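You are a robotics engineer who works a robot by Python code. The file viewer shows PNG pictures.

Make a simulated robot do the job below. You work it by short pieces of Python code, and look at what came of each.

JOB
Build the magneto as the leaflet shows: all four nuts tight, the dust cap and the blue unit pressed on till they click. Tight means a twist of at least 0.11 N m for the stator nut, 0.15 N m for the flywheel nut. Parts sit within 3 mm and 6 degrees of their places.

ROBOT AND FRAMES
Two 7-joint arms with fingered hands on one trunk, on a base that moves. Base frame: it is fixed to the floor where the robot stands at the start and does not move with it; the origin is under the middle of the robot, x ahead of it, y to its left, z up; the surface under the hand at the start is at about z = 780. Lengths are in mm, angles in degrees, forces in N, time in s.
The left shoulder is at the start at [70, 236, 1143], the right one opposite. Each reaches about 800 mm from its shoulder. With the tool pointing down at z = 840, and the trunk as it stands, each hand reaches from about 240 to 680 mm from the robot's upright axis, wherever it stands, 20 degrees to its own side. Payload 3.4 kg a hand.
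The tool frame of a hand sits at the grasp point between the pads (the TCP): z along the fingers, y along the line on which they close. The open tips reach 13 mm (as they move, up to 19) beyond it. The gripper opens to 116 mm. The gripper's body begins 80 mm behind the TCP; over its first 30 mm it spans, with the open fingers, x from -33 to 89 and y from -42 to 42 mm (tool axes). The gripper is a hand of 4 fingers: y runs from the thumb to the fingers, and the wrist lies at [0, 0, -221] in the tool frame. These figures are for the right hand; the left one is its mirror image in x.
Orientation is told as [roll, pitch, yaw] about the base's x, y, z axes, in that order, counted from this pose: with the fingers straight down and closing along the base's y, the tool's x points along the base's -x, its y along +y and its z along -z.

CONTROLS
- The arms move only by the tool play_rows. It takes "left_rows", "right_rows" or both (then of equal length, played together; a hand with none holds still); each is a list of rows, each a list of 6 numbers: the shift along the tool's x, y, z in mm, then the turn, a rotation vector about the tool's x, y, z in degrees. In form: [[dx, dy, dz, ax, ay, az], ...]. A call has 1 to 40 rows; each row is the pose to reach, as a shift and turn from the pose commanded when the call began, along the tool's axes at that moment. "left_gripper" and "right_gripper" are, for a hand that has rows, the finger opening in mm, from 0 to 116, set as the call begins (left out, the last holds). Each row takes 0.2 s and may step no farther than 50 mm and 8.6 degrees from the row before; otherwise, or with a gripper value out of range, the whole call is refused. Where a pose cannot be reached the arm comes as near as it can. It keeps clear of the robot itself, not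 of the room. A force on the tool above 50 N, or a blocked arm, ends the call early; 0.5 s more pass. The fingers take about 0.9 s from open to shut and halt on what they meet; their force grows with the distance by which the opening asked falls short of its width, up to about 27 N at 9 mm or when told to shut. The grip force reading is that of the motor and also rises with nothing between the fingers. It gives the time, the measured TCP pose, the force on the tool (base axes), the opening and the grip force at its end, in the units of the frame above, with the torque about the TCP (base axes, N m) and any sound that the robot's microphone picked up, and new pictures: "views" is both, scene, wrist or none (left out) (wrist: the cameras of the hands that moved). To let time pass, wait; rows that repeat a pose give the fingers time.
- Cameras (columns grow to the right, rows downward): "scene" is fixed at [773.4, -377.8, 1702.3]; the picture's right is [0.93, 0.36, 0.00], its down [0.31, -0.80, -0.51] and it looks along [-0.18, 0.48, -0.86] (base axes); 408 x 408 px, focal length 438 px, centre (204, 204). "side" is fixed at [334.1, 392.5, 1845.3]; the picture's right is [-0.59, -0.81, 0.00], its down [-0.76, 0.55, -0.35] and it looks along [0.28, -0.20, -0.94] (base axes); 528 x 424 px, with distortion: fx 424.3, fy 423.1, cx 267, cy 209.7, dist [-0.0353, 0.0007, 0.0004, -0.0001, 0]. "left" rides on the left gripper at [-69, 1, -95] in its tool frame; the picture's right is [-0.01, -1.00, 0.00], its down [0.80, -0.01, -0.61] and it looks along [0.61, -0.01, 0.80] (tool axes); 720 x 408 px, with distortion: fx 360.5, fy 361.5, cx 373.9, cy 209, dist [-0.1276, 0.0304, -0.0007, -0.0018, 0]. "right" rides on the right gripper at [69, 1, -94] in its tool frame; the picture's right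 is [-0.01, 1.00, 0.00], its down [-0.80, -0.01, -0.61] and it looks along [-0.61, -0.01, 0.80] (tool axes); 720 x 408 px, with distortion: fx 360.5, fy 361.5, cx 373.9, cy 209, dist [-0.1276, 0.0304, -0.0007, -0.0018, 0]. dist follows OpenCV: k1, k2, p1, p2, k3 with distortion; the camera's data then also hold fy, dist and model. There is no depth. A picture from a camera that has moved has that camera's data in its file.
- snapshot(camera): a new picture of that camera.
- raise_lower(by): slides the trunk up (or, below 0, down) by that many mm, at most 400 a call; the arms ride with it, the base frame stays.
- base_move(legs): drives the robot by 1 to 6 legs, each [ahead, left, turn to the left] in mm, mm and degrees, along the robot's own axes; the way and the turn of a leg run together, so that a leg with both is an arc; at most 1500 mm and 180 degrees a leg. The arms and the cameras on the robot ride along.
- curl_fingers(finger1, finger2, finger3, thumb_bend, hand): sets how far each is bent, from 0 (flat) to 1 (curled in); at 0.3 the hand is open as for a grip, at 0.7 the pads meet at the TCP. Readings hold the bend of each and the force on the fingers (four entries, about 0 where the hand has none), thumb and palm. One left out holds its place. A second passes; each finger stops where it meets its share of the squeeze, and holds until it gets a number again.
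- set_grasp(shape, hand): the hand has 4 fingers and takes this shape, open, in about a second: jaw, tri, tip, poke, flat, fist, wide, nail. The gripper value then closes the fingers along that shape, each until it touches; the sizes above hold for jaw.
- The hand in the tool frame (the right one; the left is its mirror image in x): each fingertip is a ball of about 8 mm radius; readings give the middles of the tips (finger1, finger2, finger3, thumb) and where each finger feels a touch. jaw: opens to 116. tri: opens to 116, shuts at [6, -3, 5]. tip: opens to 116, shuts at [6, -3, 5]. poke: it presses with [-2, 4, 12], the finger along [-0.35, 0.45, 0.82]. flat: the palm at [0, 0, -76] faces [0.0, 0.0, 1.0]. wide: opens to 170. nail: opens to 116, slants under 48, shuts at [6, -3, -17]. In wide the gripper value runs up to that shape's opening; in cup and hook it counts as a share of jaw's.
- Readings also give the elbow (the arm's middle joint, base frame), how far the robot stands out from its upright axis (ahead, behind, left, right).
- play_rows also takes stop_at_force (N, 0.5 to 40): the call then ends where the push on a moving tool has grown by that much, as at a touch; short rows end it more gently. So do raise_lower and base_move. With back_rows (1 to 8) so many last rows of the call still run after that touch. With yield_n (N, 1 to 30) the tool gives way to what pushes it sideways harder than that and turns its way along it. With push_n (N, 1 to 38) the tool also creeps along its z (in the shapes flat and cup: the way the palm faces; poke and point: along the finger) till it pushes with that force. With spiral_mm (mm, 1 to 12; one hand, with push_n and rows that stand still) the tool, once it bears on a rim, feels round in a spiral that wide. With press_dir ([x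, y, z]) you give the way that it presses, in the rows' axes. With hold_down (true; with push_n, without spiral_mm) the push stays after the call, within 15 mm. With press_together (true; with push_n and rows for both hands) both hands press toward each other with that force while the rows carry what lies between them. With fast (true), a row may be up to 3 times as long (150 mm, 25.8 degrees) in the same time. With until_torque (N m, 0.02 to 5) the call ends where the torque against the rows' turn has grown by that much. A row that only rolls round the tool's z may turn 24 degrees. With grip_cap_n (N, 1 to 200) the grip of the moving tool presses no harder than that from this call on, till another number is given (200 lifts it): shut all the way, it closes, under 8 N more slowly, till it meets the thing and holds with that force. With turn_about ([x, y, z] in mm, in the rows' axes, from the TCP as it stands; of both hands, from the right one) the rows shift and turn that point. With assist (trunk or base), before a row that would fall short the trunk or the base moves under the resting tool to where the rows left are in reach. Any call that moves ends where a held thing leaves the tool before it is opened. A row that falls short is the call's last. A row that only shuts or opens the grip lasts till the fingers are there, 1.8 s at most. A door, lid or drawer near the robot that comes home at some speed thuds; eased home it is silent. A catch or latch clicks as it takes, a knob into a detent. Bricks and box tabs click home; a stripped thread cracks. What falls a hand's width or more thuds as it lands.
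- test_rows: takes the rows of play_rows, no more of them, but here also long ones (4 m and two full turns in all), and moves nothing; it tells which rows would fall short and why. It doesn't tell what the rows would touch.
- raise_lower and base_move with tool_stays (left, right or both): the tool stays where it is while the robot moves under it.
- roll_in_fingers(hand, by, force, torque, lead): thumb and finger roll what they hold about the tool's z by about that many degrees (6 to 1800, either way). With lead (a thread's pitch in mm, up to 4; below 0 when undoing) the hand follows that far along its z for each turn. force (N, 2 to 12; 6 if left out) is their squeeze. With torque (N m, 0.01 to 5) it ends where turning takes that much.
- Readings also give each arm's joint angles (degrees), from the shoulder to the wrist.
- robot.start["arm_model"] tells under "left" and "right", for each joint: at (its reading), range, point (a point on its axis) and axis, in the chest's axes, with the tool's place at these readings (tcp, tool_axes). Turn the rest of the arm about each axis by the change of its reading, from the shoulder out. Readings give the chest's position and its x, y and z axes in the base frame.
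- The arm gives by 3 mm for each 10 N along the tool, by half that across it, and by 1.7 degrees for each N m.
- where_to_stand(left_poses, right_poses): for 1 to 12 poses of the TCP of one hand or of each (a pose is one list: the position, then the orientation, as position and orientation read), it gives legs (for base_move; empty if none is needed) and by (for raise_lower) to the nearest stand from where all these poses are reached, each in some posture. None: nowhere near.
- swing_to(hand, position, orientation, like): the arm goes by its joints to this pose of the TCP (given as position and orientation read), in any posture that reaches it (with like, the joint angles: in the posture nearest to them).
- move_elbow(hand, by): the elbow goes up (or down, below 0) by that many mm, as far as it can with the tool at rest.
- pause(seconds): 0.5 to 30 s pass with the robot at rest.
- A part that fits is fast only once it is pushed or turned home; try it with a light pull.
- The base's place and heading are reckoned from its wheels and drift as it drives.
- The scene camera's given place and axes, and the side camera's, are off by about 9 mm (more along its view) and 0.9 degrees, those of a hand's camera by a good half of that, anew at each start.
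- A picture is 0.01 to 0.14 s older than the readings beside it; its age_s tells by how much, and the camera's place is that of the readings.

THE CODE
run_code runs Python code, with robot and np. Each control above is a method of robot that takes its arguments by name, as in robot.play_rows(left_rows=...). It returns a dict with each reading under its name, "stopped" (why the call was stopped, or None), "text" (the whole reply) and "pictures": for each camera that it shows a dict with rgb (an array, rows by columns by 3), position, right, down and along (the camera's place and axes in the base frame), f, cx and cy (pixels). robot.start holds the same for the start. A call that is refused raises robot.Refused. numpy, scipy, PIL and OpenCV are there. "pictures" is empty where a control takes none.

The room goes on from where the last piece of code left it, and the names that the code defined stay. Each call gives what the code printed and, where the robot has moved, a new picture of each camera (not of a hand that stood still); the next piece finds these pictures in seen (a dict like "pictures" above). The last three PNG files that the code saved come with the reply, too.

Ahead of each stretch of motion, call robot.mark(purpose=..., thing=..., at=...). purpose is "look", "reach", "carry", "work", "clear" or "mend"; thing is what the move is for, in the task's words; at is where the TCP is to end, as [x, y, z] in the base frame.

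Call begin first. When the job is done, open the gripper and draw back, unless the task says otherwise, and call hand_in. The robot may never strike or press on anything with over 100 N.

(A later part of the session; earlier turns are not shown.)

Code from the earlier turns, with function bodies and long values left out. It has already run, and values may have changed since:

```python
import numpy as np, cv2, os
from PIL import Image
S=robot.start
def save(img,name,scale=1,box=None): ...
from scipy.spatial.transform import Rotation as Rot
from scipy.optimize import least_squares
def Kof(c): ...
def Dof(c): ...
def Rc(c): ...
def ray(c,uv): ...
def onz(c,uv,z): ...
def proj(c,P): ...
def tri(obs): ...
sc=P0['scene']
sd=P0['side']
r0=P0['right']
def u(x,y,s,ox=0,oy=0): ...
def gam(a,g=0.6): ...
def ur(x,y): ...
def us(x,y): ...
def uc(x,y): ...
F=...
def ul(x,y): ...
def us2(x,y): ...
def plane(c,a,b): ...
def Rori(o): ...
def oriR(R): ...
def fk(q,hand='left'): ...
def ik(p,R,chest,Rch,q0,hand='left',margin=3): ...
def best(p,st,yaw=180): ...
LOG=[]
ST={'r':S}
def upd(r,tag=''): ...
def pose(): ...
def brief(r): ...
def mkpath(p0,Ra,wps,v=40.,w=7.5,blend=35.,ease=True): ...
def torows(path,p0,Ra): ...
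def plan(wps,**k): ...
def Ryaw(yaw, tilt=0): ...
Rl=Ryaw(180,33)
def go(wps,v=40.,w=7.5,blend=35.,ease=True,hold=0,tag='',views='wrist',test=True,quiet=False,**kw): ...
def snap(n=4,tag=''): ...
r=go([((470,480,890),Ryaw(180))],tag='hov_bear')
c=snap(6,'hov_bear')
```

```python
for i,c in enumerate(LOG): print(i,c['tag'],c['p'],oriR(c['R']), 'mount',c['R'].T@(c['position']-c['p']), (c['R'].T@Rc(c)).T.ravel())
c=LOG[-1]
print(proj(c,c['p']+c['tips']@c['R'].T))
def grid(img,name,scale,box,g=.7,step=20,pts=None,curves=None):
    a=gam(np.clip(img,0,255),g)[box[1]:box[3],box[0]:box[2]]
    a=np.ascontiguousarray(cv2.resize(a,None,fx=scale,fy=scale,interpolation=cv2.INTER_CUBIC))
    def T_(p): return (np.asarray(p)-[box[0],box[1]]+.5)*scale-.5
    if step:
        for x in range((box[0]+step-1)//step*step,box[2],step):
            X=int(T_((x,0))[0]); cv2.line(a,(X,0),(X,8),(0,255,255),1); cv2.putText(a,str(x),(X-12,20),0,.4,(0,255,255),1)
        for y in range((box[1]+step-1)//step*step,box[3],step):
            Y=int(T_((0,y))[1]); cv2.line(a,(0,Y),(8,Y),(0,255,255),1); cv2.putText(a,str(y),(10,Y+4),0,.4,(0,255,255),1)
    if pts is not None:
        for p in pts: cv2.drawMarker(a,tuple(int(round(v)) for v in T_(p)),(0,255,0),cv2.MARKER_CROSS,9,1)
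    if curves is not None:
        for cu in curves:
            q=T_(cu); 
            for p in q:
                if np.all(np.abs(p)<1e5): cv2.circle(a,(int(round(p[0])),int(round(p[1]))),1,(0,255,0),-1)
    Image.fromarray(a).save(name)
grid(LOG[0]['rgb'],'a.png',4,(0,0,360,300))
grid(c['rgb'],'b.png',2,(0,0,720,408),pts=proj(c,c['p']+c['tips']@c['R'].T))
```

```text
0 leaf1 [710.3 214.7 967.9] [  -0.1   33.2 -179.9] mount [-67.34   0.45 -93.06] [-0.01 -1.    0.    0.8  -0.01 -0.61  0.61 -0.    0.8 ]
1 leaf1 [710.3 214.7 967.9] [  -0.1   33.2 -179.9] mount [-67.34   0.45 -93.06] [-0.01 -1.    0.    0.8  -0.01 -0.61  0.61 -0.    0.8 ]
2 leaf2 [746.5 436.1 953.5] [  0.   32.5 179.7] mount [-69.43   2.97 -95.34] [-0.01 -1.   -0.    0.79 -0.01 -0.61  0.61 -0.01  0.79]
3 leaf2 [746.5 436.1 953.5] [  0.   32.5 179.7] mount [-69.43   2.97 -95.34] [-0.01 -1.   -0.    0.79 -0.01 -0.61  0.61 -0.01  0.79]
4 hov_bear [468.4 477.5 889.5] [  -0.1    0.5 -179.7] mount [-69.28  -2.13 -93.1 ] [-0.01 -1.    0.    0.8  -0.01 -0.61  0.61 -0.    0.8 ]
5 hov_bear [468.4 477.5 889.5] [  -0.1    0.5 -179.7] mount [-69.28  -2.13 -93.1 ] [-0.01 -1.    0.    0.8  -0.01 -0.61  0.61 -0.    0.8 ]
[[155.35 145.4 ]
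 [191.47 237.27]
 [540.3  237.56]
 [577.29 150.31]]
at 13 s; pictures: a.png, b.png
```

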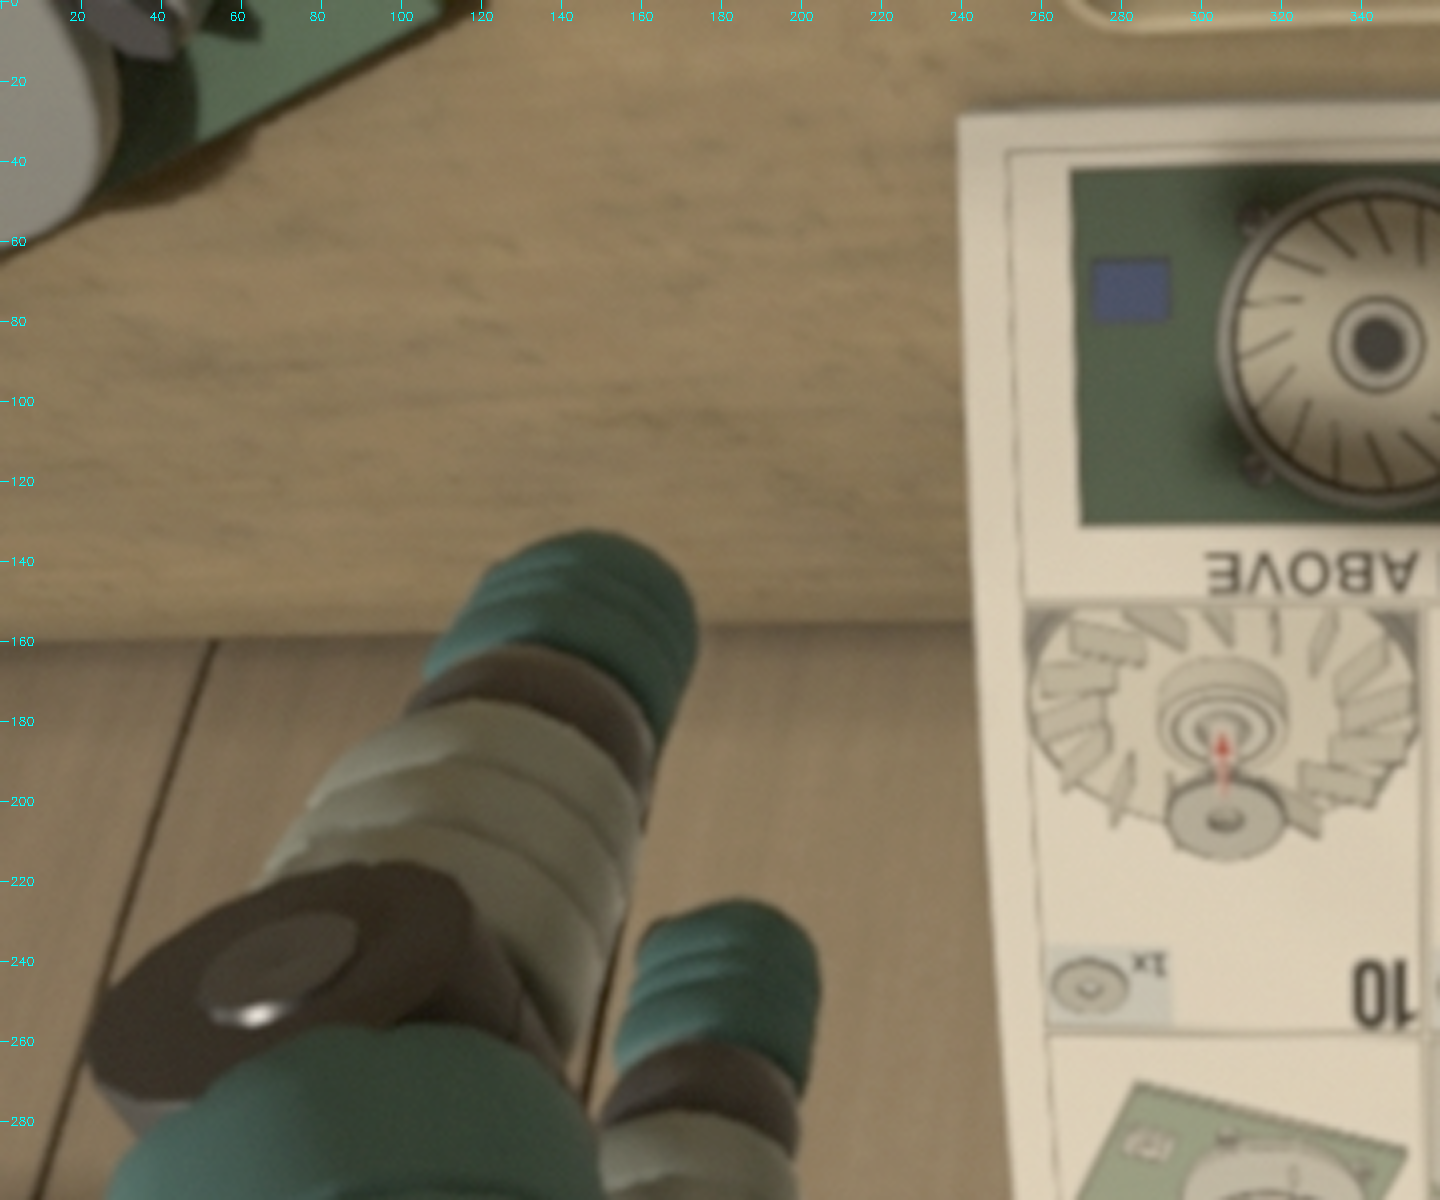

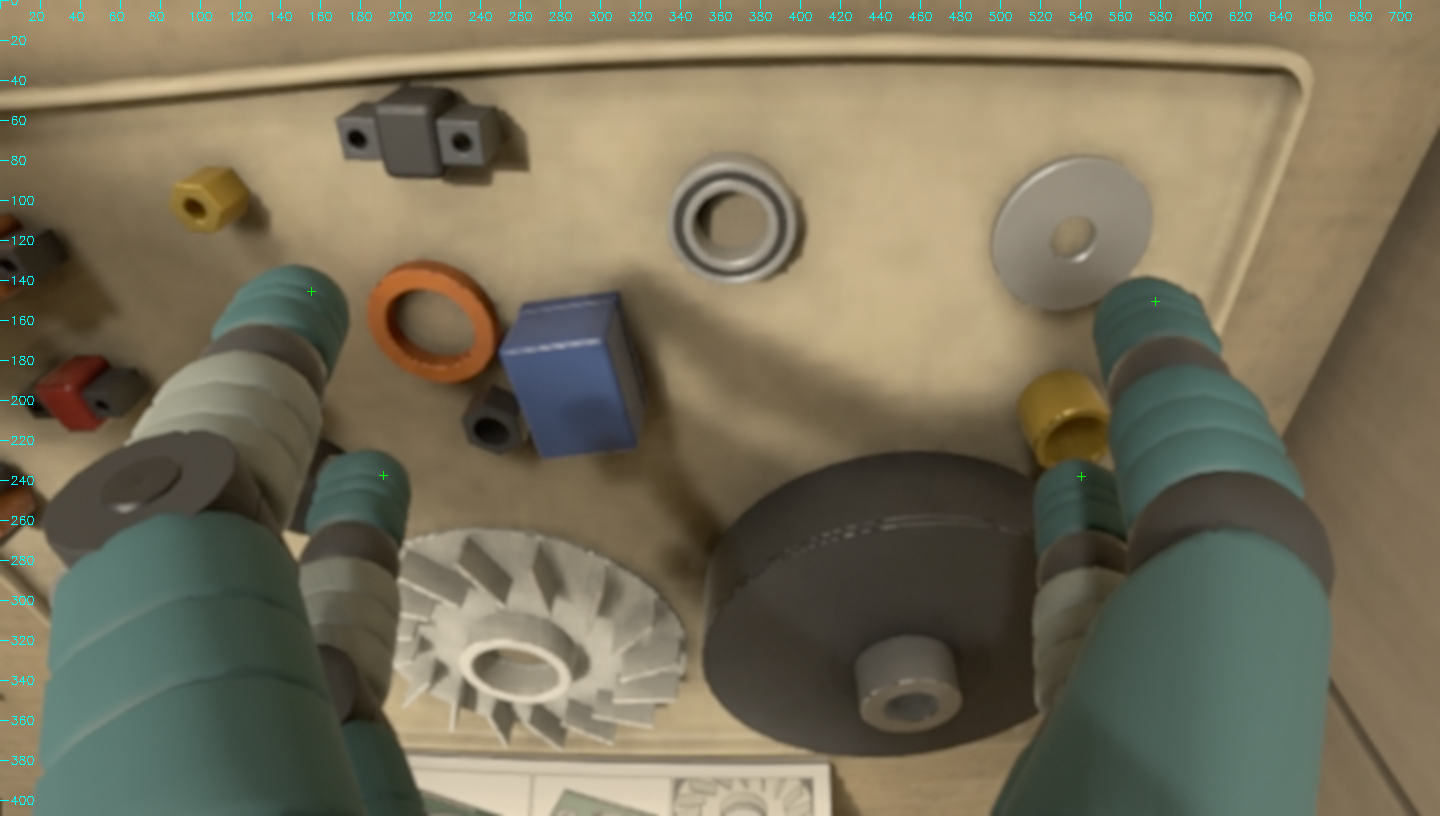

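```python
fs=sorted(os.listdir('pics')); print(fs)
for f in fs:
    if 'left' in f:
        im=Image.open('pics/'+f) if f.endswith('png') else None
        if im is not None: print(f,im.info)
print(ST['r']['text'])
```

```text
['000_left.json', '000_left.png', '000_right.json', '000_right.png', '000_scene.json', '000_scene.png', '000_side.json', '000_side.png', '001_left.json', '001_left.png', '001_right.json', '001_right.png', '001_scene.json', '001_scene.png', '001_side.json', '001_side.png', '007_left.json', '007_left.png', '007_right.json', '007_right.png', '007_scene.json', '007_scene.png', '007_side.json', '007_side.png', '008_scene.json', '008_scene.png', '009_left.json', '009_left.png', '009_right.json', '009_right.png', '009_scene.json', '009_scene.png', '009_side.json', '009_side.png', '011_left.json', '011_left.png', '011_right.json', '011_right.png', '011_scene.json', '011_scene.png', '011_side.json', '011_side.png', '013_left.json', '013_left.png', '014_left.json', '014_left.png', '015_left.json', '015_left.png', '016_left.json', '016_left.png', '017_left.json', '017_left.png', '018_left.json', '018_left.png', '019_left.json', '019_left.png', '020_left.json', '020_left.png', '021_left.json', '021_left.png', '021_right.json', '021_right.png', '021_scene.json', '021_scene.png', '021_side.json', '021_side.png', '023_left.json', '023_left.png', '024_left.json', '024_left.png', '025_left.json', '025_left.png', '026_left.json', '026_left.png', '027_left.json', '027_left.png', '028_left.json', '028_left.png', '029_left.json', '029_left.png', '030_left.json', '030_left.png', '031_left.json', '031_left.png', '032_left.json', '032_left.png', '032_right.json', '032_right.png', '032_scene.json', '032_scene.png', '032_side.json', '032_side.png', '034_left.json', '034_left.png',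 '035_left.json', '035_left.png', '036_left.json', '036_left.png', '037_left.json', '037_left.png', '038_left.json', '038_left.png', '039_left.json', '039_left.png', '040_left.json', '040_left.png', '041_left.json', '041_left.png', '041_right.json', '041_right.png', '041_scene.json', '041_scene.png', '041_side.json', '041_side.png']
000_left.png {}
001_left.png {}
007_left.png {}
009_left.png {}
011_left.png {}
013_left.png {}
014_left.png {}
015_left.png {}
016_left.png {}
017_left.png {}
018_left.png {}
019_left.png {}
020_left.png {}
021_left.png {}
023_left.png {}
024_left.png {}
025_left.png {}
026_left.png {}
027_left.png {}
028_left.png {}
029_left.png {}
030_left.png {}
031_left.png {}
032_left.png {}
034_left.png {}
035_left.png {}
036_left.png {}
037_left.png {}
038_left.png {}
039_left.png {}
040_left.png {}
041_left.png {}
clock: 12.8
left_position: [468.4, 477.5, 889.5]
left_orientation: [-0.1, 0.5, -179.7]
left_ft_force: [-0.2, 0.1, 0.3]
left_moment: [0.0, -0.01, 0.0]
left_finger_gap: 116.1
left_grasp_force: 0.0
left_shape: jaw
left_bend: [0.3, 0.3, 0.3, 0.3]
left_finger forces: [0.0, 0.0, 0.0, 0.1, 0.0, 0.0]
left_fingertips: [[-19.0, 66.3, 5.1], [19.3, 65.7, 4.9], [19.0, -65.9, 5.7], [-18.8, -66.7, 4.3]]
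left_joint angles: [26.3, 147.0, -104.3, 107.1, 151.1, -38.4, -132.5]
left_elbow: [321.7, 325.0, 1329.6]
right_position: [377.6, -326.3, 1075.1]
right_orientation: [0.1, 0.1, -36.4]
right_ft_force: [0.5, -0.9, 0.1]
right_moment: [-0.03, -0.02, 0.03]
right_finger_gap: 116.1
right_grasp_force: 0.1
right_shape: jaw
right_bend: [0.3, 0.3, 0.3, 0.3]
right_finger forces: [0.0, 0.1, 0.0, 0.1, 0.0, 0.0]
right_fingertips: [[18.4, 66.5, 4.9], [-19.6, 66.8, 4.1], [-18.6, -66.0, 4.9], [20.0, -66.3, 5.3]]
right_joint angles: [91.8, 28.6, -64.2, 105.2, 99.3, -115.1, -11.0]
right_elbow: [153.8, -488.0, 1163.4]
left joints allow a turn about the tool's z of: [40.0, -310.0]
trunk travel left (down, up): [-650.0, 290.0]
robot x, y, heading: [101.3, -21.7, -36.6]
stands out: [445.0, 263.0, 697.0, 412.0]
chest position: [103.1, -20.7, 1142.1]
chest axes: [[0.8035, -0.5953, -0.0012], [0.5953, 0.8035, -0.0013], [0.0017, 0.0004, 1.0]]
at 13 s; pictures: none, as the robot has not moved
```

```python
import json
def loadpic(n):
    j=json.load(open(f'pics/{n}.json')); c={k:(np.array(v) if isinstance(v,list) else v) for k,v in j.items()}
    c['rgb']=np.array(Image.open(f'pics/{n}.png').convert('RGB')); return c
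A0=loadpic('009_left'); A0r=loadpic('009_right'); print({k:v for k,v in A0.items() if k!='rgb'})
A0['rgb']=(A0['rgb'].astype(float)+loadpic('011_left')['rgb'])/2
A0['p']=np.array([567.3,4,1069.8]); A0['R']=Rori([-.1,0,-36.6])
print(A0['R'].T@(A0['position']-A0['p']), S['pictures']['left']['position'])
grid(A0['rgb'],'a.png',4,(0,0,360,300),g=.6)
grid(LOG[5]['rgb'],'b.png',4,(0,30,340,390),g=.6)
```

```text
{'position': array([ 625.1,  -36.9, 1165.1]), 'right': array([-0.59, -0.81,  0.  ]), 'down': array([-0.64,  0.47,  0.61]), 'along': array([-0.49,  0.36, -0.79]), 'f': 360.5, 'cx': 373.9, 'cy': 209.0, 'fy': 361.5, 'dist': array([-0.13,  0.03, -0.  , -0.  ,  0.  ]), 'model': 'radial', 'age_s': 0.019}
[-70.79   1.46 -95.3 ] [ 432.   298.8 1165.2]
at 13 s; pictures: a.png, b.png
```

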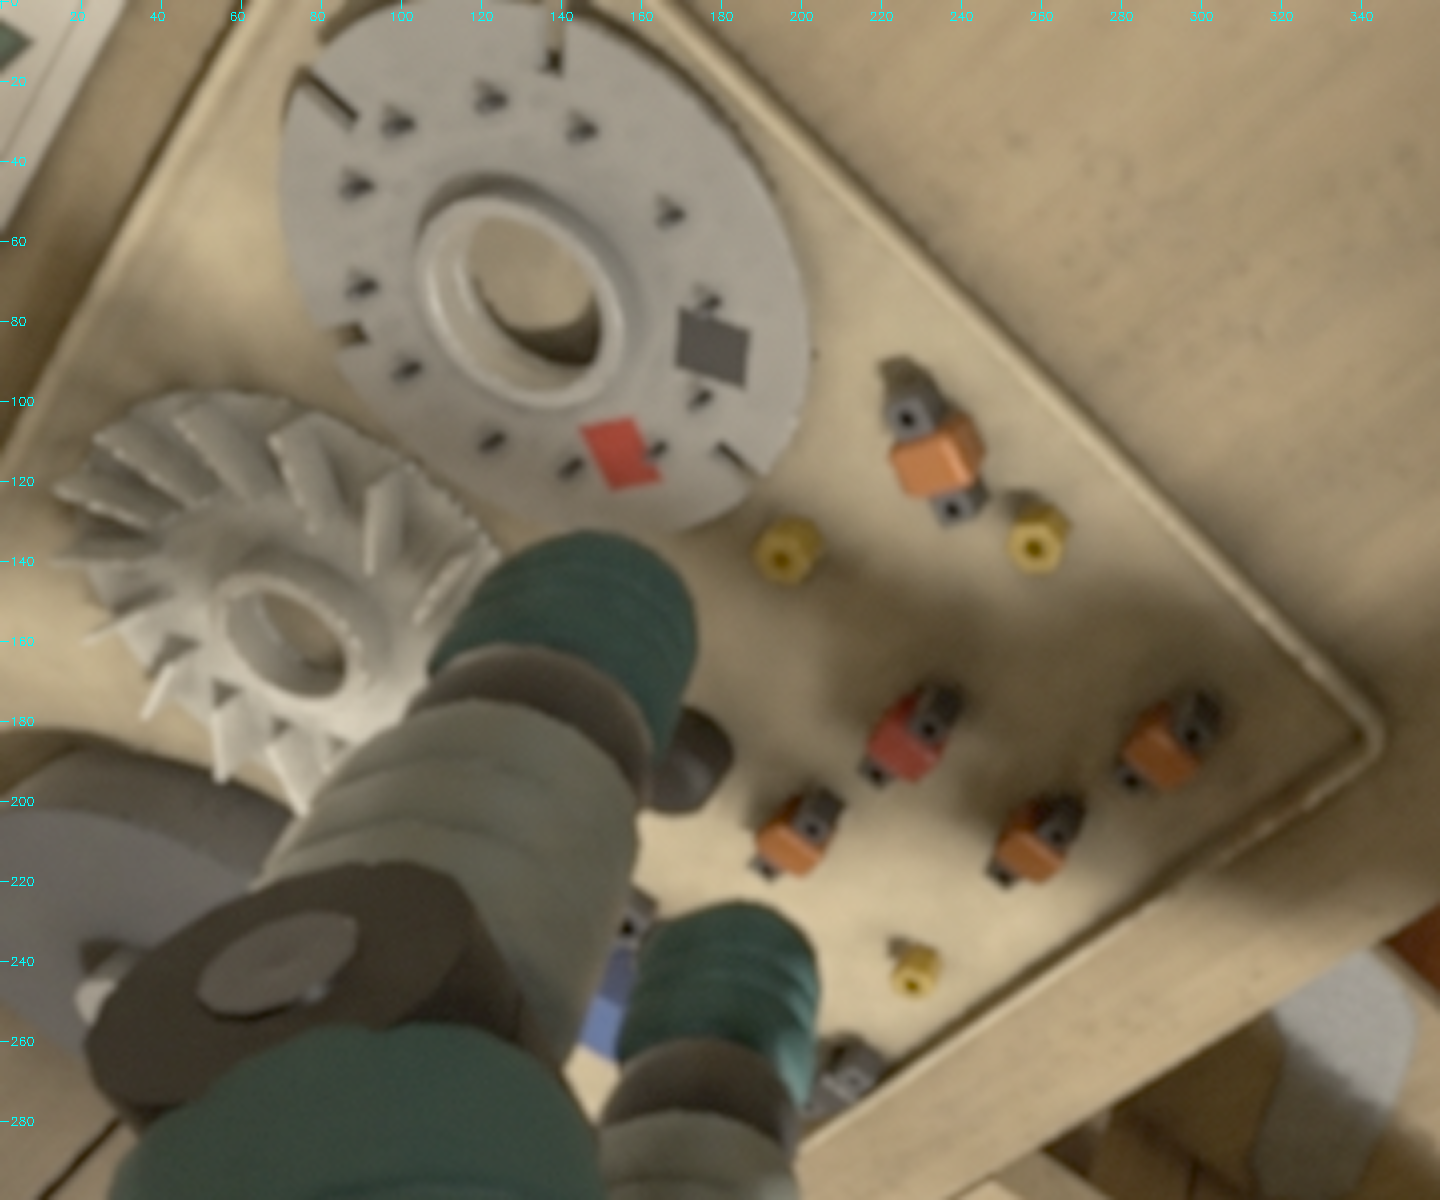

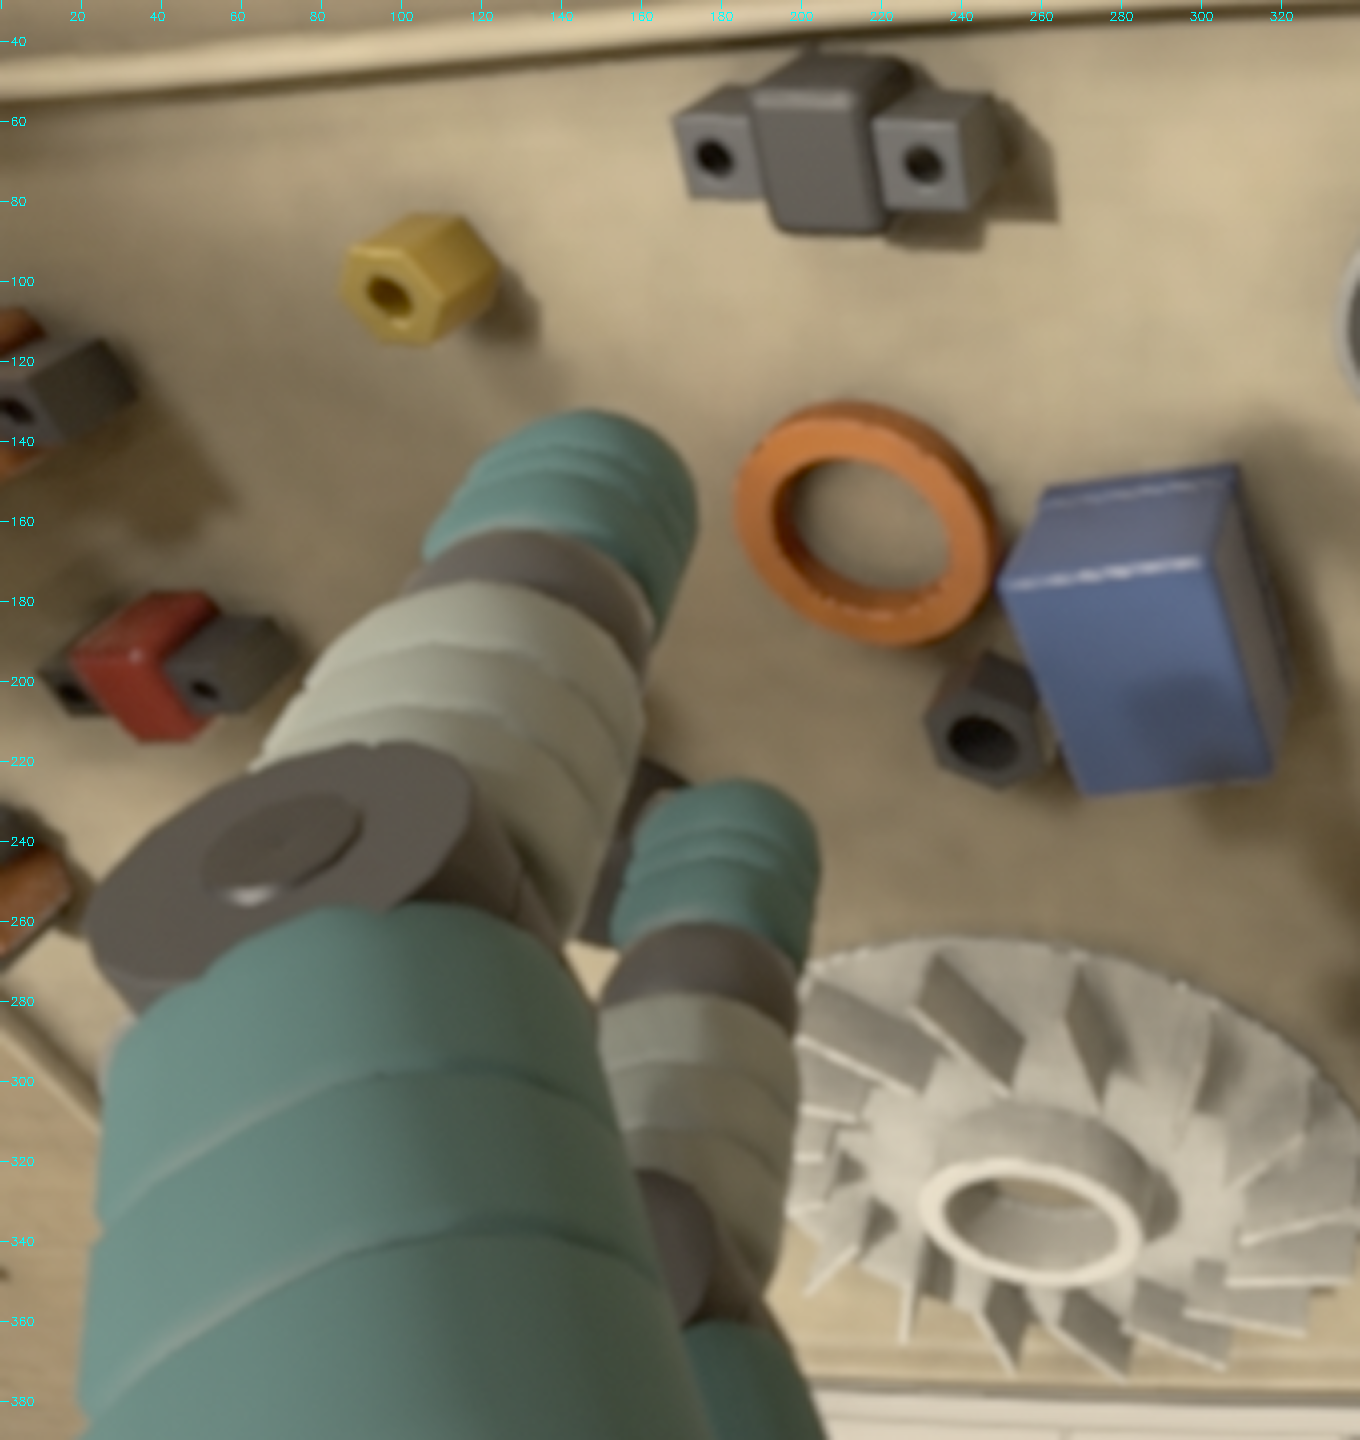

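```python
MR0=Rot.from_matrix(np.array([c['R'].T@Rc(c) for c in LOG[::2]])).mean().as_matrix()
MP0=np.array([-69.2,0.8,-94.5])
print(MR0.T, [np.degrees(Rot.from_matrix(MR0.T@c['R'].T@Rc(c)).as_rotvec()) for c in LOG[::2]])
INTR={k:LOG[0][k] for k in ('f','fy','cx','cy','dist')}
def mkcam(p,R,mp,mR):
    M=R@mR; return dict(INTR,position=p+R@mp,right=M[:,0],down=M[:,1],along=M[:,2])
def fused(c):
    try:
        R2=Rc(c)@MR0.T
        if abs(np.linalg.det(R2)-1)>2e-3: raise Exception
        R=Rot.from_matrix(np.array([c['R'],R2])).mean().as_matrix()
    except Exception: R=c['R']
    p2=c['position']-R@MP0
    return (c['p']+p2)/2,R
def pert(c,d):
    M=Rot.from_rotvec(np.radians(d[3:])).as_matrix()@Rc(c)
    return dict(c,position=c['position']+d[:3],right=M[:,0],down=M[:,1],along=M[:,2])
a4=lambda x,y:u(x,y,4); h4=lambda x,y:u(x,y,4,0,30); h2=lambda x,y:u(x,y,2); rr=lambda x,y:u(x,y,4,470,60); s5=lambda x,y:u(x,y,5,70,160)
lf=lambda x,y:(720-1-(150+(x+.5)/3-.5),408-1-((y+.5)/3-.5))
A0f=(A0['p']+A0['position']-A0['R']@MP0)/2,A0['R']
V={'A0':A0f,'L1':fused(LOG[1]),'L2':fused(LOG[3]),'H':fused(LOG[5])}
FX={'sc':(sc,9,.9),'sd':(sd,9,.9),'r0':(r0,6,.6)}
OB={'nut1':{'A0':a4(913,985),'H':h4(390,296),'sc':uc(569,405),'sd':s5(932,720)},
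'nut2':{'A0':a4(781,559),'sc':uc(669,535),'sd':s5(937,397)},
'nut3':{'A0':a4(1035,548),'sc':uc(596,577),'sd':s5(1082,392)},
'bk-':{'A0':a4(853,1078),'H':h4(714,158),'sd':s5(862,820)},
'bk+':{'H':h4(924,163),'sd':s5(815,853)},
'bnut':{'A0':a4(627,928),'H':h4(983,742),'sd':s5(725,678)},
'fan':{'A0':a4(287,637),'H':h4(1030,1222),'sc':uc(817,430),'sd':s5(603,443)},
'c2+':{'A0':a4(1003,876),'H':h4(15,409),'r0':rr(786,229)},
'c2-':{'A0':a4(1060,832),'r0':rr(704,229)},
'c1-':{'A0':a4(1193,735),'r0':rr(507,230)},
'c1+':{'A0':a4(1130,780),'r0':rr(594,229)},
'red-':{'A0':a4(930,727),'r0':rr(643,384),'H':h4(70,693)},
'red+':{'A0':a4(877,773),'r0':rr(724,380),'H':h4(204,690)},
'c3-':{'A0':a4(815,828),'r0':rr(821,383)},
'stator':{'A0':a4(522,300),'sc':uc(771,570),'sd':s5(851,249)},
'fly':{'H':h2(912,704),'sc':uc(830,263),'sd':s5(351,686)},
'bear':{'H':h2(733,224),'sc':uc(637,297),'sd':s5(672,893)},
'wash':{'H':h2(1073,239),'sc':uc(675,238),'sd':s5(498,1017)},
'seal':{'H':h4(863,532),'sc':uc(636,379),'sd':s5(792,720)},
'leafBL':{'H':h2(830,765),'sd':u(397,940,5,40,60),'sc':uc(985,355)},
'leafBR':{'L1':a4(958,116),'sd':u(1040,495,5,40,60),'sc':uc(872,741),'r0':rr(85,942)},
'g1':{'L1':lf(362,166),'sd':u(567,287,5,40,60)},
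'g2':{'L1':(563,41),'L2':lf(922,1196),'H':h2(498,775)},
'g3':{'L1':(655,46),'L2':lf(555,1207),'H':h2(670,774)},
'above':{'L1':a4(1378,345),'L2':(41.5,79),'sd':u(891,517,5,40,60),'sc':uc(927,640)},
}
for k in ['shaft top','studA(front) top','studB(left) top','studC(right) top','pin','c1','c2','c3','c4','sock']:
    OB[k]={n:o[1] for n,o in zip(('sc','sd','r0'),F[k])}
def BA(V,FX,OB,extra=None,verbose=True):
    vn=list(V);fn=list(FX);pn=list(OB)
    def cams(x):
        mp=MP0+x[:3]; mR=MR0@Rot.from_rotvec(np.radians(x[3:6])).as_matrix(); C={}; i=6
        for n in vn:
            d=x[i:i+6];i+=6; C[n]=mkcam(V[n][0]+d[:3],Rot.from_rotvec(np.radians(d[3:])).as_matrix()@V[n][1],mp,mR)
        for n in fn:
            C[n]=pert(FX[n][0],x[i:i+6]);i+=6
        return C,mp,mR,i
    x0=np.zeros(6+6*len(vn)+6*len(fn)); C,_,_,n0=cams(x0)
    x0=np.r_[x0,np.concatenate([tri([(C[n],uv) for n,uv in OB[k].items()])[0] for k in pn])]
    byc={n:[(j,OB[k][n]) for j,k in enumerate(pn) if n in OB[k]] for n in vn+fn}
    def f(x):
        C,mp,mR,i=cams(x); P=x[i:].reshape(-1,3); res=[x[:3]/4,x[3:6]/.5]; j=6
        for n in vn: res+=[x[j:j+3]/.9,x[j+3:j+6]/.15]; j+=6
        for n in fn: res+=[x[j:j+3]/FX[n][1],x[j+3:j+6]/FX[n][2]]; j+=6
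        for n,l in byc.items():
            if l: res.append(((proj(C[n],P[[a for a,b in l]])-np.array([b for a,b in l]))/.5).ravel())
        if extra: res.append(extra(mp,mR,dict(zip(pn,P))))
        return np.concatenate(res)
    r=least_squares(f,x0,loss='soft_l1',f_scale=2)
    C,mp,mR,i=cams(r.x); P=dict(zip(pn,r.x[i:].reshape(-1,3)))
    sg=np.sqrt(np.diag(np.linalg.inv(r.jac.T@r.jac)))
    if verbose:
        print('mount',mp,r.x[3:6],'+-',sg[:6])
        for j,n in enumerate(vn+fn): print(n,r.x[6+6*j:12+6*j])
        for k in pn: print(k,P[k],{n:tuple(np.round(proj(C[n],P[k])[0]-uv,1)) for n,uv in OB[k].items() if np.abs(proj(C[n],P[k])[0]-uv).max()>.9})
    return C,mp,mR,P
C,MP,MR,PT=BA(V,FX,OB)
ct=mkcam(np.zeros(3),np.eye(3),MP,MR); print(proj(ct,LOG[5]['tips']))
```

```text
[[-0.01 -1.    0.  ]
 [ 0.8  -0.01 -0.61]
 [ 0.61 -0.01  0.8 ]] [array([ 0.09, -0.1 , -0.03]), array([-0.13,  0.11, -0.02]), array([ 0.04, -0.02,  0.05])]
mount [-71.36  -2.25 -92.6 ] [-0.31 -0.15 -0.62] +- [1.56 1.61 2.9  0.2  0.23 0.19]
A0 [ 0.09 -0.16 -0.11  0.01  0.01 -0.05]
L1 [ 0.59  0.1  -0.48 -0.11 -0.03  0.06]
L2 [-0.95 -0.29  0.87 -0.05  0.04 -0.06]
H [ 0.13  0.27 -0.4   0.09 -0.03 -0.01]
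sc [ 6.17  8.69 -0.97  0.5  -0.    0.29]
sd [ 3.35 -6.39 10.06  0.3   0.03 -0.36]
r0 [-1.36  2.69  5.46 -0.2   0.13 -0.16]
nut1 [466.73 329.57 802.39] {}
nut2 [598.77 230.61 803.35] {}
nut3 [556.88 169.12 802.79] {}
bk- [448.52 384.03 805.28] {}
bk+ [448.99 411.6  807.24] {}
bnut [544.35 398.79 800.73] {'A0': (np.float64(-1.1), np.float64(0.0))}
fan [680.48 381.62 804.34] {}
c2+ [482.11 262.58 805.05] {}
c2- [483.43 235.01 805.14] {}
c1- [485.9  173.86 805.07] {}
c1+ [485.   201.3  804.62] {}
red- [535.1  237.58 804.97] {}
red+ [533.56 264.99 805.15] {}
c3- [532.17 297.92 806.82] {}
stator [688.63 220.99 811.84] {}
fly [638.87 545.75 840.63] {}
bear [474.07 477.31 797.28] {}
wash [478.51 576.17 788.18] {}
seal [508.99 385.09 794.32] {}
leafBL [797.24 534.64 788.53] {'sd': (np.float64(-1.0), np.float64(0.5))}
leafBR [805.7  112.83 791.85] {}
g1 [ 921.01  284.2  1021.13] {}
g2 [802.73 361.12 796.36] {'H': (np.float64(13.9), np.float64(0.0))}
g3 [802.9  442.15 792.56] {'H': (np.float64(-1.2), np.float64(0.2))}
above [824.81 193.96 830.42] {'sc': (np.float64(1.6), np.float64(-0.2))}
shaft top [715.1  -93.32 901.37] {'sd': (np.float64(-0.1), np.float64(-2.1))}
studA(front) top [ 658.16 -114.67  845.02] {}
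studB(left) top [725.74 -35.31 841.82] {}
studC(right) top [ 761.11 -131.92  842.21] {}
pin [771.12 -73.19 828.87] {}
c1 [593.98 -34.48 798.45] {}
c2 [769.69  31.1  798.71] {}
c3 [ 856.54 -213.03  804.2 ] {}
c4 [ 684.87 -278.55  801.39] {}
sock [ 731.68 -227.54  820.69] {}
[[157.95 147.4 ]
 [193.   237.99]
 [539.41 242.35]
 [577.32 157.07]]
at 13 s; pictures: none, as the robot has not moved
```

```python
CMD={'p':None,'R':None,'n':0}
CMD['p'],CMD['R']=V['H'][0].copy(),V['H'][1].copy(); CMD['n']=2
def absorb(r,reset=False):
    """blend the commanded-pose estimate with the new readings"""
    p=np.array(r['left_position'],float);R=Rori(r['left_orientation']); w=1
    if 'left' in r.get('pictures',{}):
        c=dict(r['pictures']['left'],p=p,R=R); p,R=fused(c); w=2
    if reset: CMD['n']=0
    g=w/(CMD['n']+w); dp=p-CMD['p']; dr=Rot.from_matrix(R@CMD['R'].T).as_rotvec()
    CMD['p']=CMD['p']+g*dp; CMD['R']=Rot.from_rotvec(g*dr).as_matrix()@CMD['R']; CMD['n']=min(CMD['n']+w,8)
    return dp,np.degrees(dr)
def pose(): return CMD['p'].copy(),CMD['R'].copy()
def brief(r):
    print('t',r.get('clock'),'stopped:',r['stopped'])
    print('  pos',r['left_position'],r['left_orientation'],'est',CMD['p'],oriR(CMD['R']))
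    print('  F',r['left_ft_force'],'M',r['left_moment'],'gap',r['left_finger_gap'],'grip',r['left_grasp_force'],'ff',r['left_finger forces'])
    print('  tips',r['left_fingertips'],'bend',r['left_bend'])
    print('  q',r['left_joint angles'],'elbow',r['left_elbow'],'chest z',r['chest position'][2])
    for k in r:
        if k not in S and 'joints allow' not in k: print('  *',k,r[k])
    for ln in r['text'].split('\n'):
        if ln.split(':')[0] not in r and not ln.startswith('at '): print('  >',ln)
HIST=[]
def play(rows,tag='',views='wrist',quiet=False,**kw):
    r=robot.play_rows(left_rows=rows,views=views,**kw); ST['r']=r
    e=np.array(rows[-1],float); 
    CMD['p']=CMD['p']+CMD['R']@e[:3]; CMD['R']=CMD['R']@Rot.from_rotvec(np.radians(e[3:])).as_matrix()
    if np.linalg.norm(e[:3])>150: CMD['n']=min(CMD['n'],3)
    dp,dr=absorb(r,reset=bool(r['stopped']) or any(k in kw for k in('push_n','yield_n')))
    HIST.append((tag,rows,kw,{k:v for k,v in r.items() if k!='pictures'}))
    if not quiet: print('rows',len(rows),'innov',dp,dr); brief(r)
    return r
def go(wps,v=40.,w=7.5,blend=35.,ease=True,hold=0,test=True,**kw):
    rows=plan(wps,v=v,w=w,blend=blend,ease=ease); rows+= [rows[-1]]*hold
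    if test:
        t=robot.test_rows(left_rows=rows)['text']
        if 'every row is in reach' not in t:
            print('TEST:',t)
            if test!='force': raise RuntimeError('not reachable')
    return play(rows,**kw)
def snap(n=5,tag=''):
    ims=[]
    for i in range(n):
        r=robot.snapshot(camera='left'); ims.append(r['pictures']['left']['rgb'].astype(np.float32))
    c=dict(r['pictures']['left']); c['rgb']=np.mean(ims,0); c['tag']=tag
    c['p']=np.array(ST['r']['left_position'],float);c['R']=Rori(ST['r']['left_orientation'])
    c['pe'],c['Re']=pose(); c['tips']=np.array(ST['r']['left_fingertips']); c['gap']=ST['r']['left_finger_gap']; c['i']=len(LOG); LOG.append(c); print('LOG',c['i'],tag); return c
def cam(c): return mkcam(c['pe'],c['Re'],MP,MR)
def other(r,reset=False):
    ST['r']=r
    if reset: absorb(r,True)
    brief(r); return r
robot.mark(purpose='reach',thing='bearing',at=[482,475,835])
other(robot.set_grasp(shape='nail',hand='left'))
r=go([((483,475,838),Ryaw(180))],v=20,left_gripper=47,tag='bear2')
c=snap(tag='bear2')
grid(c['rgb'],'a.png',2,(0,0,720,408),pts=proj(cam(c),np.r_[c['pe']+c['tips']@c['Re'].T,[PT['bear']]]))
```

```text
t 13.7 stopped: None
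  pos [468.4, 477.5, 889.4] [-0.1, 0.4, -179.7] est [468.34 478.96 888.79] [  -0.11    0.48 -179.73]
  F [-0.3, -0.5, 0.0] M [0.02, 0.0, -0.04] gap 116.1 grip 0.1 ff [0.1, 0.0, 0.0, 0.0, 0.0, 0.0]
  tips [[-19.0, 66.3, 5.1], [19.3, 65.7, 4.9], [19.0, -65.9, 5.7], [-18.8, -66.7, 4.3]] bend [0.3, 0.3, 0.3, 0.3]
  q [26.3, 146.9, -104.3, 107.1, 151.1, -38.4, -132.4] elbow [321.7, 325.0, 1329.6] chest z 1142.1
rows 5 innov [ 1.5  -1.45  0.44] [-0.33  0.18 -0.21]
t 15.2 stopped: None
  pos [484.7, 473.7, 838.1] [0.3, -0.2, 179.8] est [483.75 474.28 838.22] [  0.16  -0.09 179.89]
  F [0.6, 0.2, -0.5] M [0.0, -0.02, 0.0] gap 49.4 grip 1.0 ff [0.0, 0.1, 0.0, 0.0, 0.0, 0.0]
  tips [[-18.6, 30.4, -11.5], [19.4, 29.7, -12.2], [18.7, -29.3, -12.2], [-19.8, -28.5, -14.4]] bend [0.57, 0.57, 0.57, 0.48]
  q [29.4, 137.8, -106.1, 103.8, 146.3, -34.0, -127.2] elbow [342.8, 349.2, 1300.8] chest z 1142.1
LOG 6 bear2
at 15 s; pictures: scene, left, side, a.png
```

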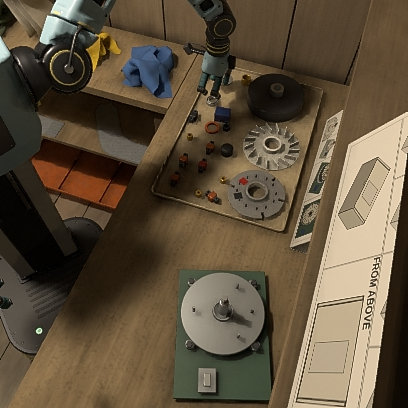

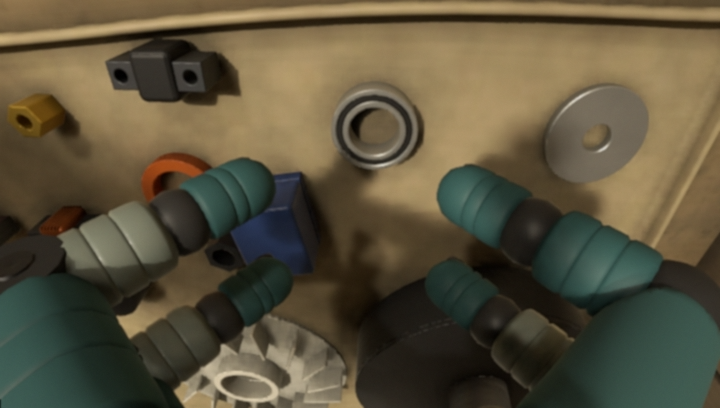

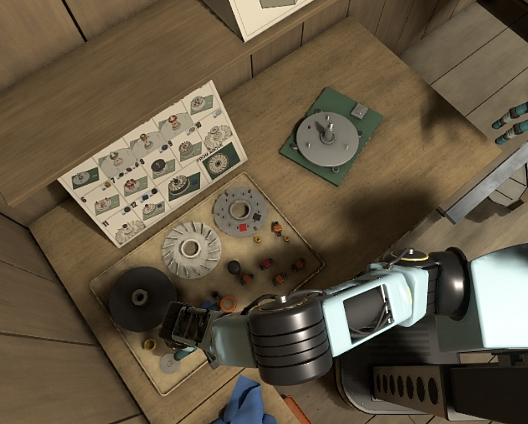

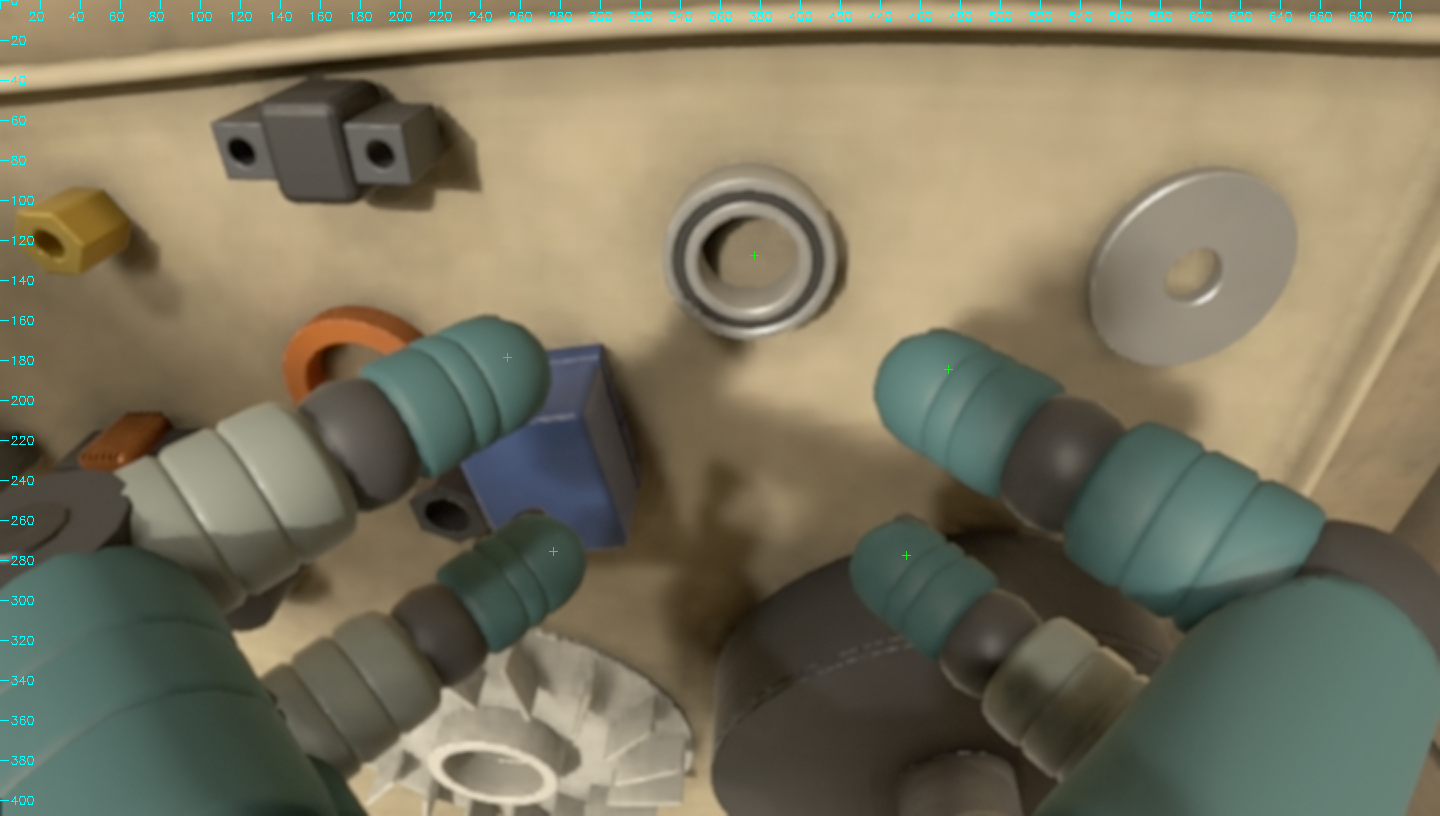

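```python
V['B2']=(c['pe'],c['Re'])
for k,p in {'bk-':(241,151),'bk+':(381,153),'bear':(748,260),'wash':(1194,277),'nut1':(48,244),'bnut':(447,514),'fan':(492,773)}.items(): OB[k]['B2']=h2(*p)
OB['g2'].pop('H'); 
OB['bl1']={'H':h4(1205,563),'B2':h2(577,415)}
OB['bl2']={'H':h4(1273,777),'B2':h2(626,546)}
OB['bl3']={'H':h4(1238,465),'B2':h2(602,346)}
C,MP,MR,PT=BA(V,FX,OB)
ct=mkcam(np.zeros(3),np.eye(3),MP,MR)
def onx(c,uv,x):
    o,d=ray(c,uv); return o+d*(x-o[0])/d[0]
for n,p in {'tipL':(490,376),'j3L':(360,444),'j2L':(30,535),'tipR':(935,390),'j3R':(1068,462),'j2R':(1370,600)}.items(): print(n,onx(ct,h2(*p),-19))
for n,p in {'tipL':(537,563),'j3L':(440,637),'tipR':(898,566),'j3R':(990,642)}.items(): print(n,onx(ct,h2(*p),19))
for p in [(1003,582),(1205,563),(1273,777),(1085,795)]: print(onz(C['H'],h4(*p),PT['bl1'][2]))
for p in [(700,45),(900,37),(200,85)]: print('rim',onz(C['H'],h2(*p),795))
```

```text
mount [-71.36  -3.4  -91.69] [-0.38 -0.34 -0.49] +- [1.43 1.58 2.83 0.19 0.22 0.17]
A0 [-0.01 -0.14 -0.02  0.02 -0.02  0.02]
L1 [ 0.1   0.26 -0.38 -0.06  0.    0.07]
L2 [-0.16 -0.13  0.47 -0.05 -0.01 -0.03]
H [ 0.4  -0.1  -0.01  0.07 -0.13  0.01]
B2 [-0.43  0.05 -0.2  -0.04  0.08 -0.13]
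sc [ 8.38  7.28 -2.3   0.59  0.1   0.34]
sd [ 3.23 -6.94  7.99  0.33 -0.01 -0.36]
r0 [-0.84  2.43  4.7  -0.11  0.2  -0.17]
nut1 [467.   329.84 802.24] {}
nut2 [598.79 230.73 802.84] {}
nut3 [556.79 169.23 802.28] {}
bk- [448.76 384.44 804.96] {}
bk+ [450.28 410.98 804.07] {}
bnut [544.7  398.95 800.46] {'A0': (np.float64(-1.0), np.float64(-0.1))}
fan [680.74 381.05 804.87] {}
c2+ [482.09 262.66 804.86] {}
c2- [483.47 235.09 804.96] {}
c1- [485.86 173.86 804.97] {}
c1+ [484.99 201.33 804.48] {}
red- [535.04 237.45 804.94] {}
red+ [533.57 264.91 805.09] {}
c3- [532.28 298.14 806.49] {}
stator [688.73 221.14 810.96] {}
fly [638.86 545.32 841.06] {}
bear [474.35 477.18 797.53] {}
wash [478.22 575.13 790.73] {}
seal [509.23 385.29 794.3 ] {}
leafBL [796.94 533.71 789.54] {}
leafBR [806.2  113.37 790.48] {}
g1 [ 920.52  284.16 1020.84] {}
g2 [804.04 362.53 795.49] {}
g3 [803.38 442.63 793.11] {}
above [825.64 194.66 829.28] {'sc': (np.float64(1.8), np.float64(-0.2))}
shaft top [715.64 -93.22 899.93] {'sd': (np.float64(-0.1), np.float64(-2.2))}
studA(front) top [ 658.6  -114.48  843.54] {}
studB(left) top [726.15 -35.08 840.47] {}
studC(right) top [ 761.61 -131.75  840.61] {}
pin [771.57 -72.96 827.39] {}
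c1 [594.3  -34.17 797.19] {}
c2 [770.    31.4  797.49] {}
c3 [ 857.1  -212.85  802.37] {}
c4 [ 685.37 -278.48  799.51] {}
sock [ 732.21 -227.43  818.9 ] {}
bl1 [503.36 441.67 811.11] {}
bl2 [538.71 449.04 815.12] {}
bl3 [500.18 443.32 788.94] {}
tipL [-19.   30.2 -15.9]
j3L [-19.    41.67 -30.03]
j2L [-19.    72.4  -46.24]
tipR [-19.   -27.01 -17.46]
j3R [-19.   -39.89 -31.12]
j2R [-19.   -64.92 -51.54]
tipL [ 19.    30.92 -14.4 ]
j3L [ 19.    42.32 -29.52]
tipR [ 19.   -28.3  -13.68]
j3R [ 19.   -40.19 -28.59]
[506.99 412.57 811.11]
[503.43 441.78 811.11]
[542.17 448.2  811.11]
[546.71 417.99 811.11]
rim [429.89 469.42 795.  ]
rim [426.69 516.82 795.  ]
rim [436.55 339.85 795.  ]
at 15 s; pictures: none, as the robot has not moved
```

```python
robot.mark(purpose='reach',thing='bearing',at=[474.4,477,783])
r=go([((474.4,476.6,812),Ryaw(164)),((474.4,476.6,788),Ryaw(162))],v=16,w=6,blend=10,left_gripper=30,tag='bear3')
c=snap(tag='bear3')
grid(c['rgb'],'a.png',4,(200,80,540,340),pts=proj(cam(c),np.r_[c['pe']+c['tips']@c['Re'].T,[PT['bear']]]))
```

```text
rows 7 innov [ 0.46 -0.39  0.79] [0.07 0.09 0.04]
t 17.0 stopped: None
  pos [473.9, 475.8, 788.5] [0.0, -0.1, 162.0] est [474.56 476.47 788.26] [ -0.01  -0.03 162.01]
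  F [0.3, -0.2, 0.5] M [0.0, -0.02, 0.01] gap 30.1 grip 0.2 ff [0.1, 0.1, 0.0, 0.1, 0.0, 0.1]
  tips [[-18.7, 22.8, -17.2], [18.9, 22.5, -16.9], [19.0, -22.3, -17.6], [-19.3, -22.5, -16.9]] bend [0.64, 0.64, 0.64, 0.48]
  q [38.1, 131.9, -113.9, 101.0, 138.1, -29.4, -140.0] elbow [341.9, 368.4, 1263.3] chest z 1142.1
LOG 7 bear3
at 17 s; pictures: scene, left, side, a.png
```

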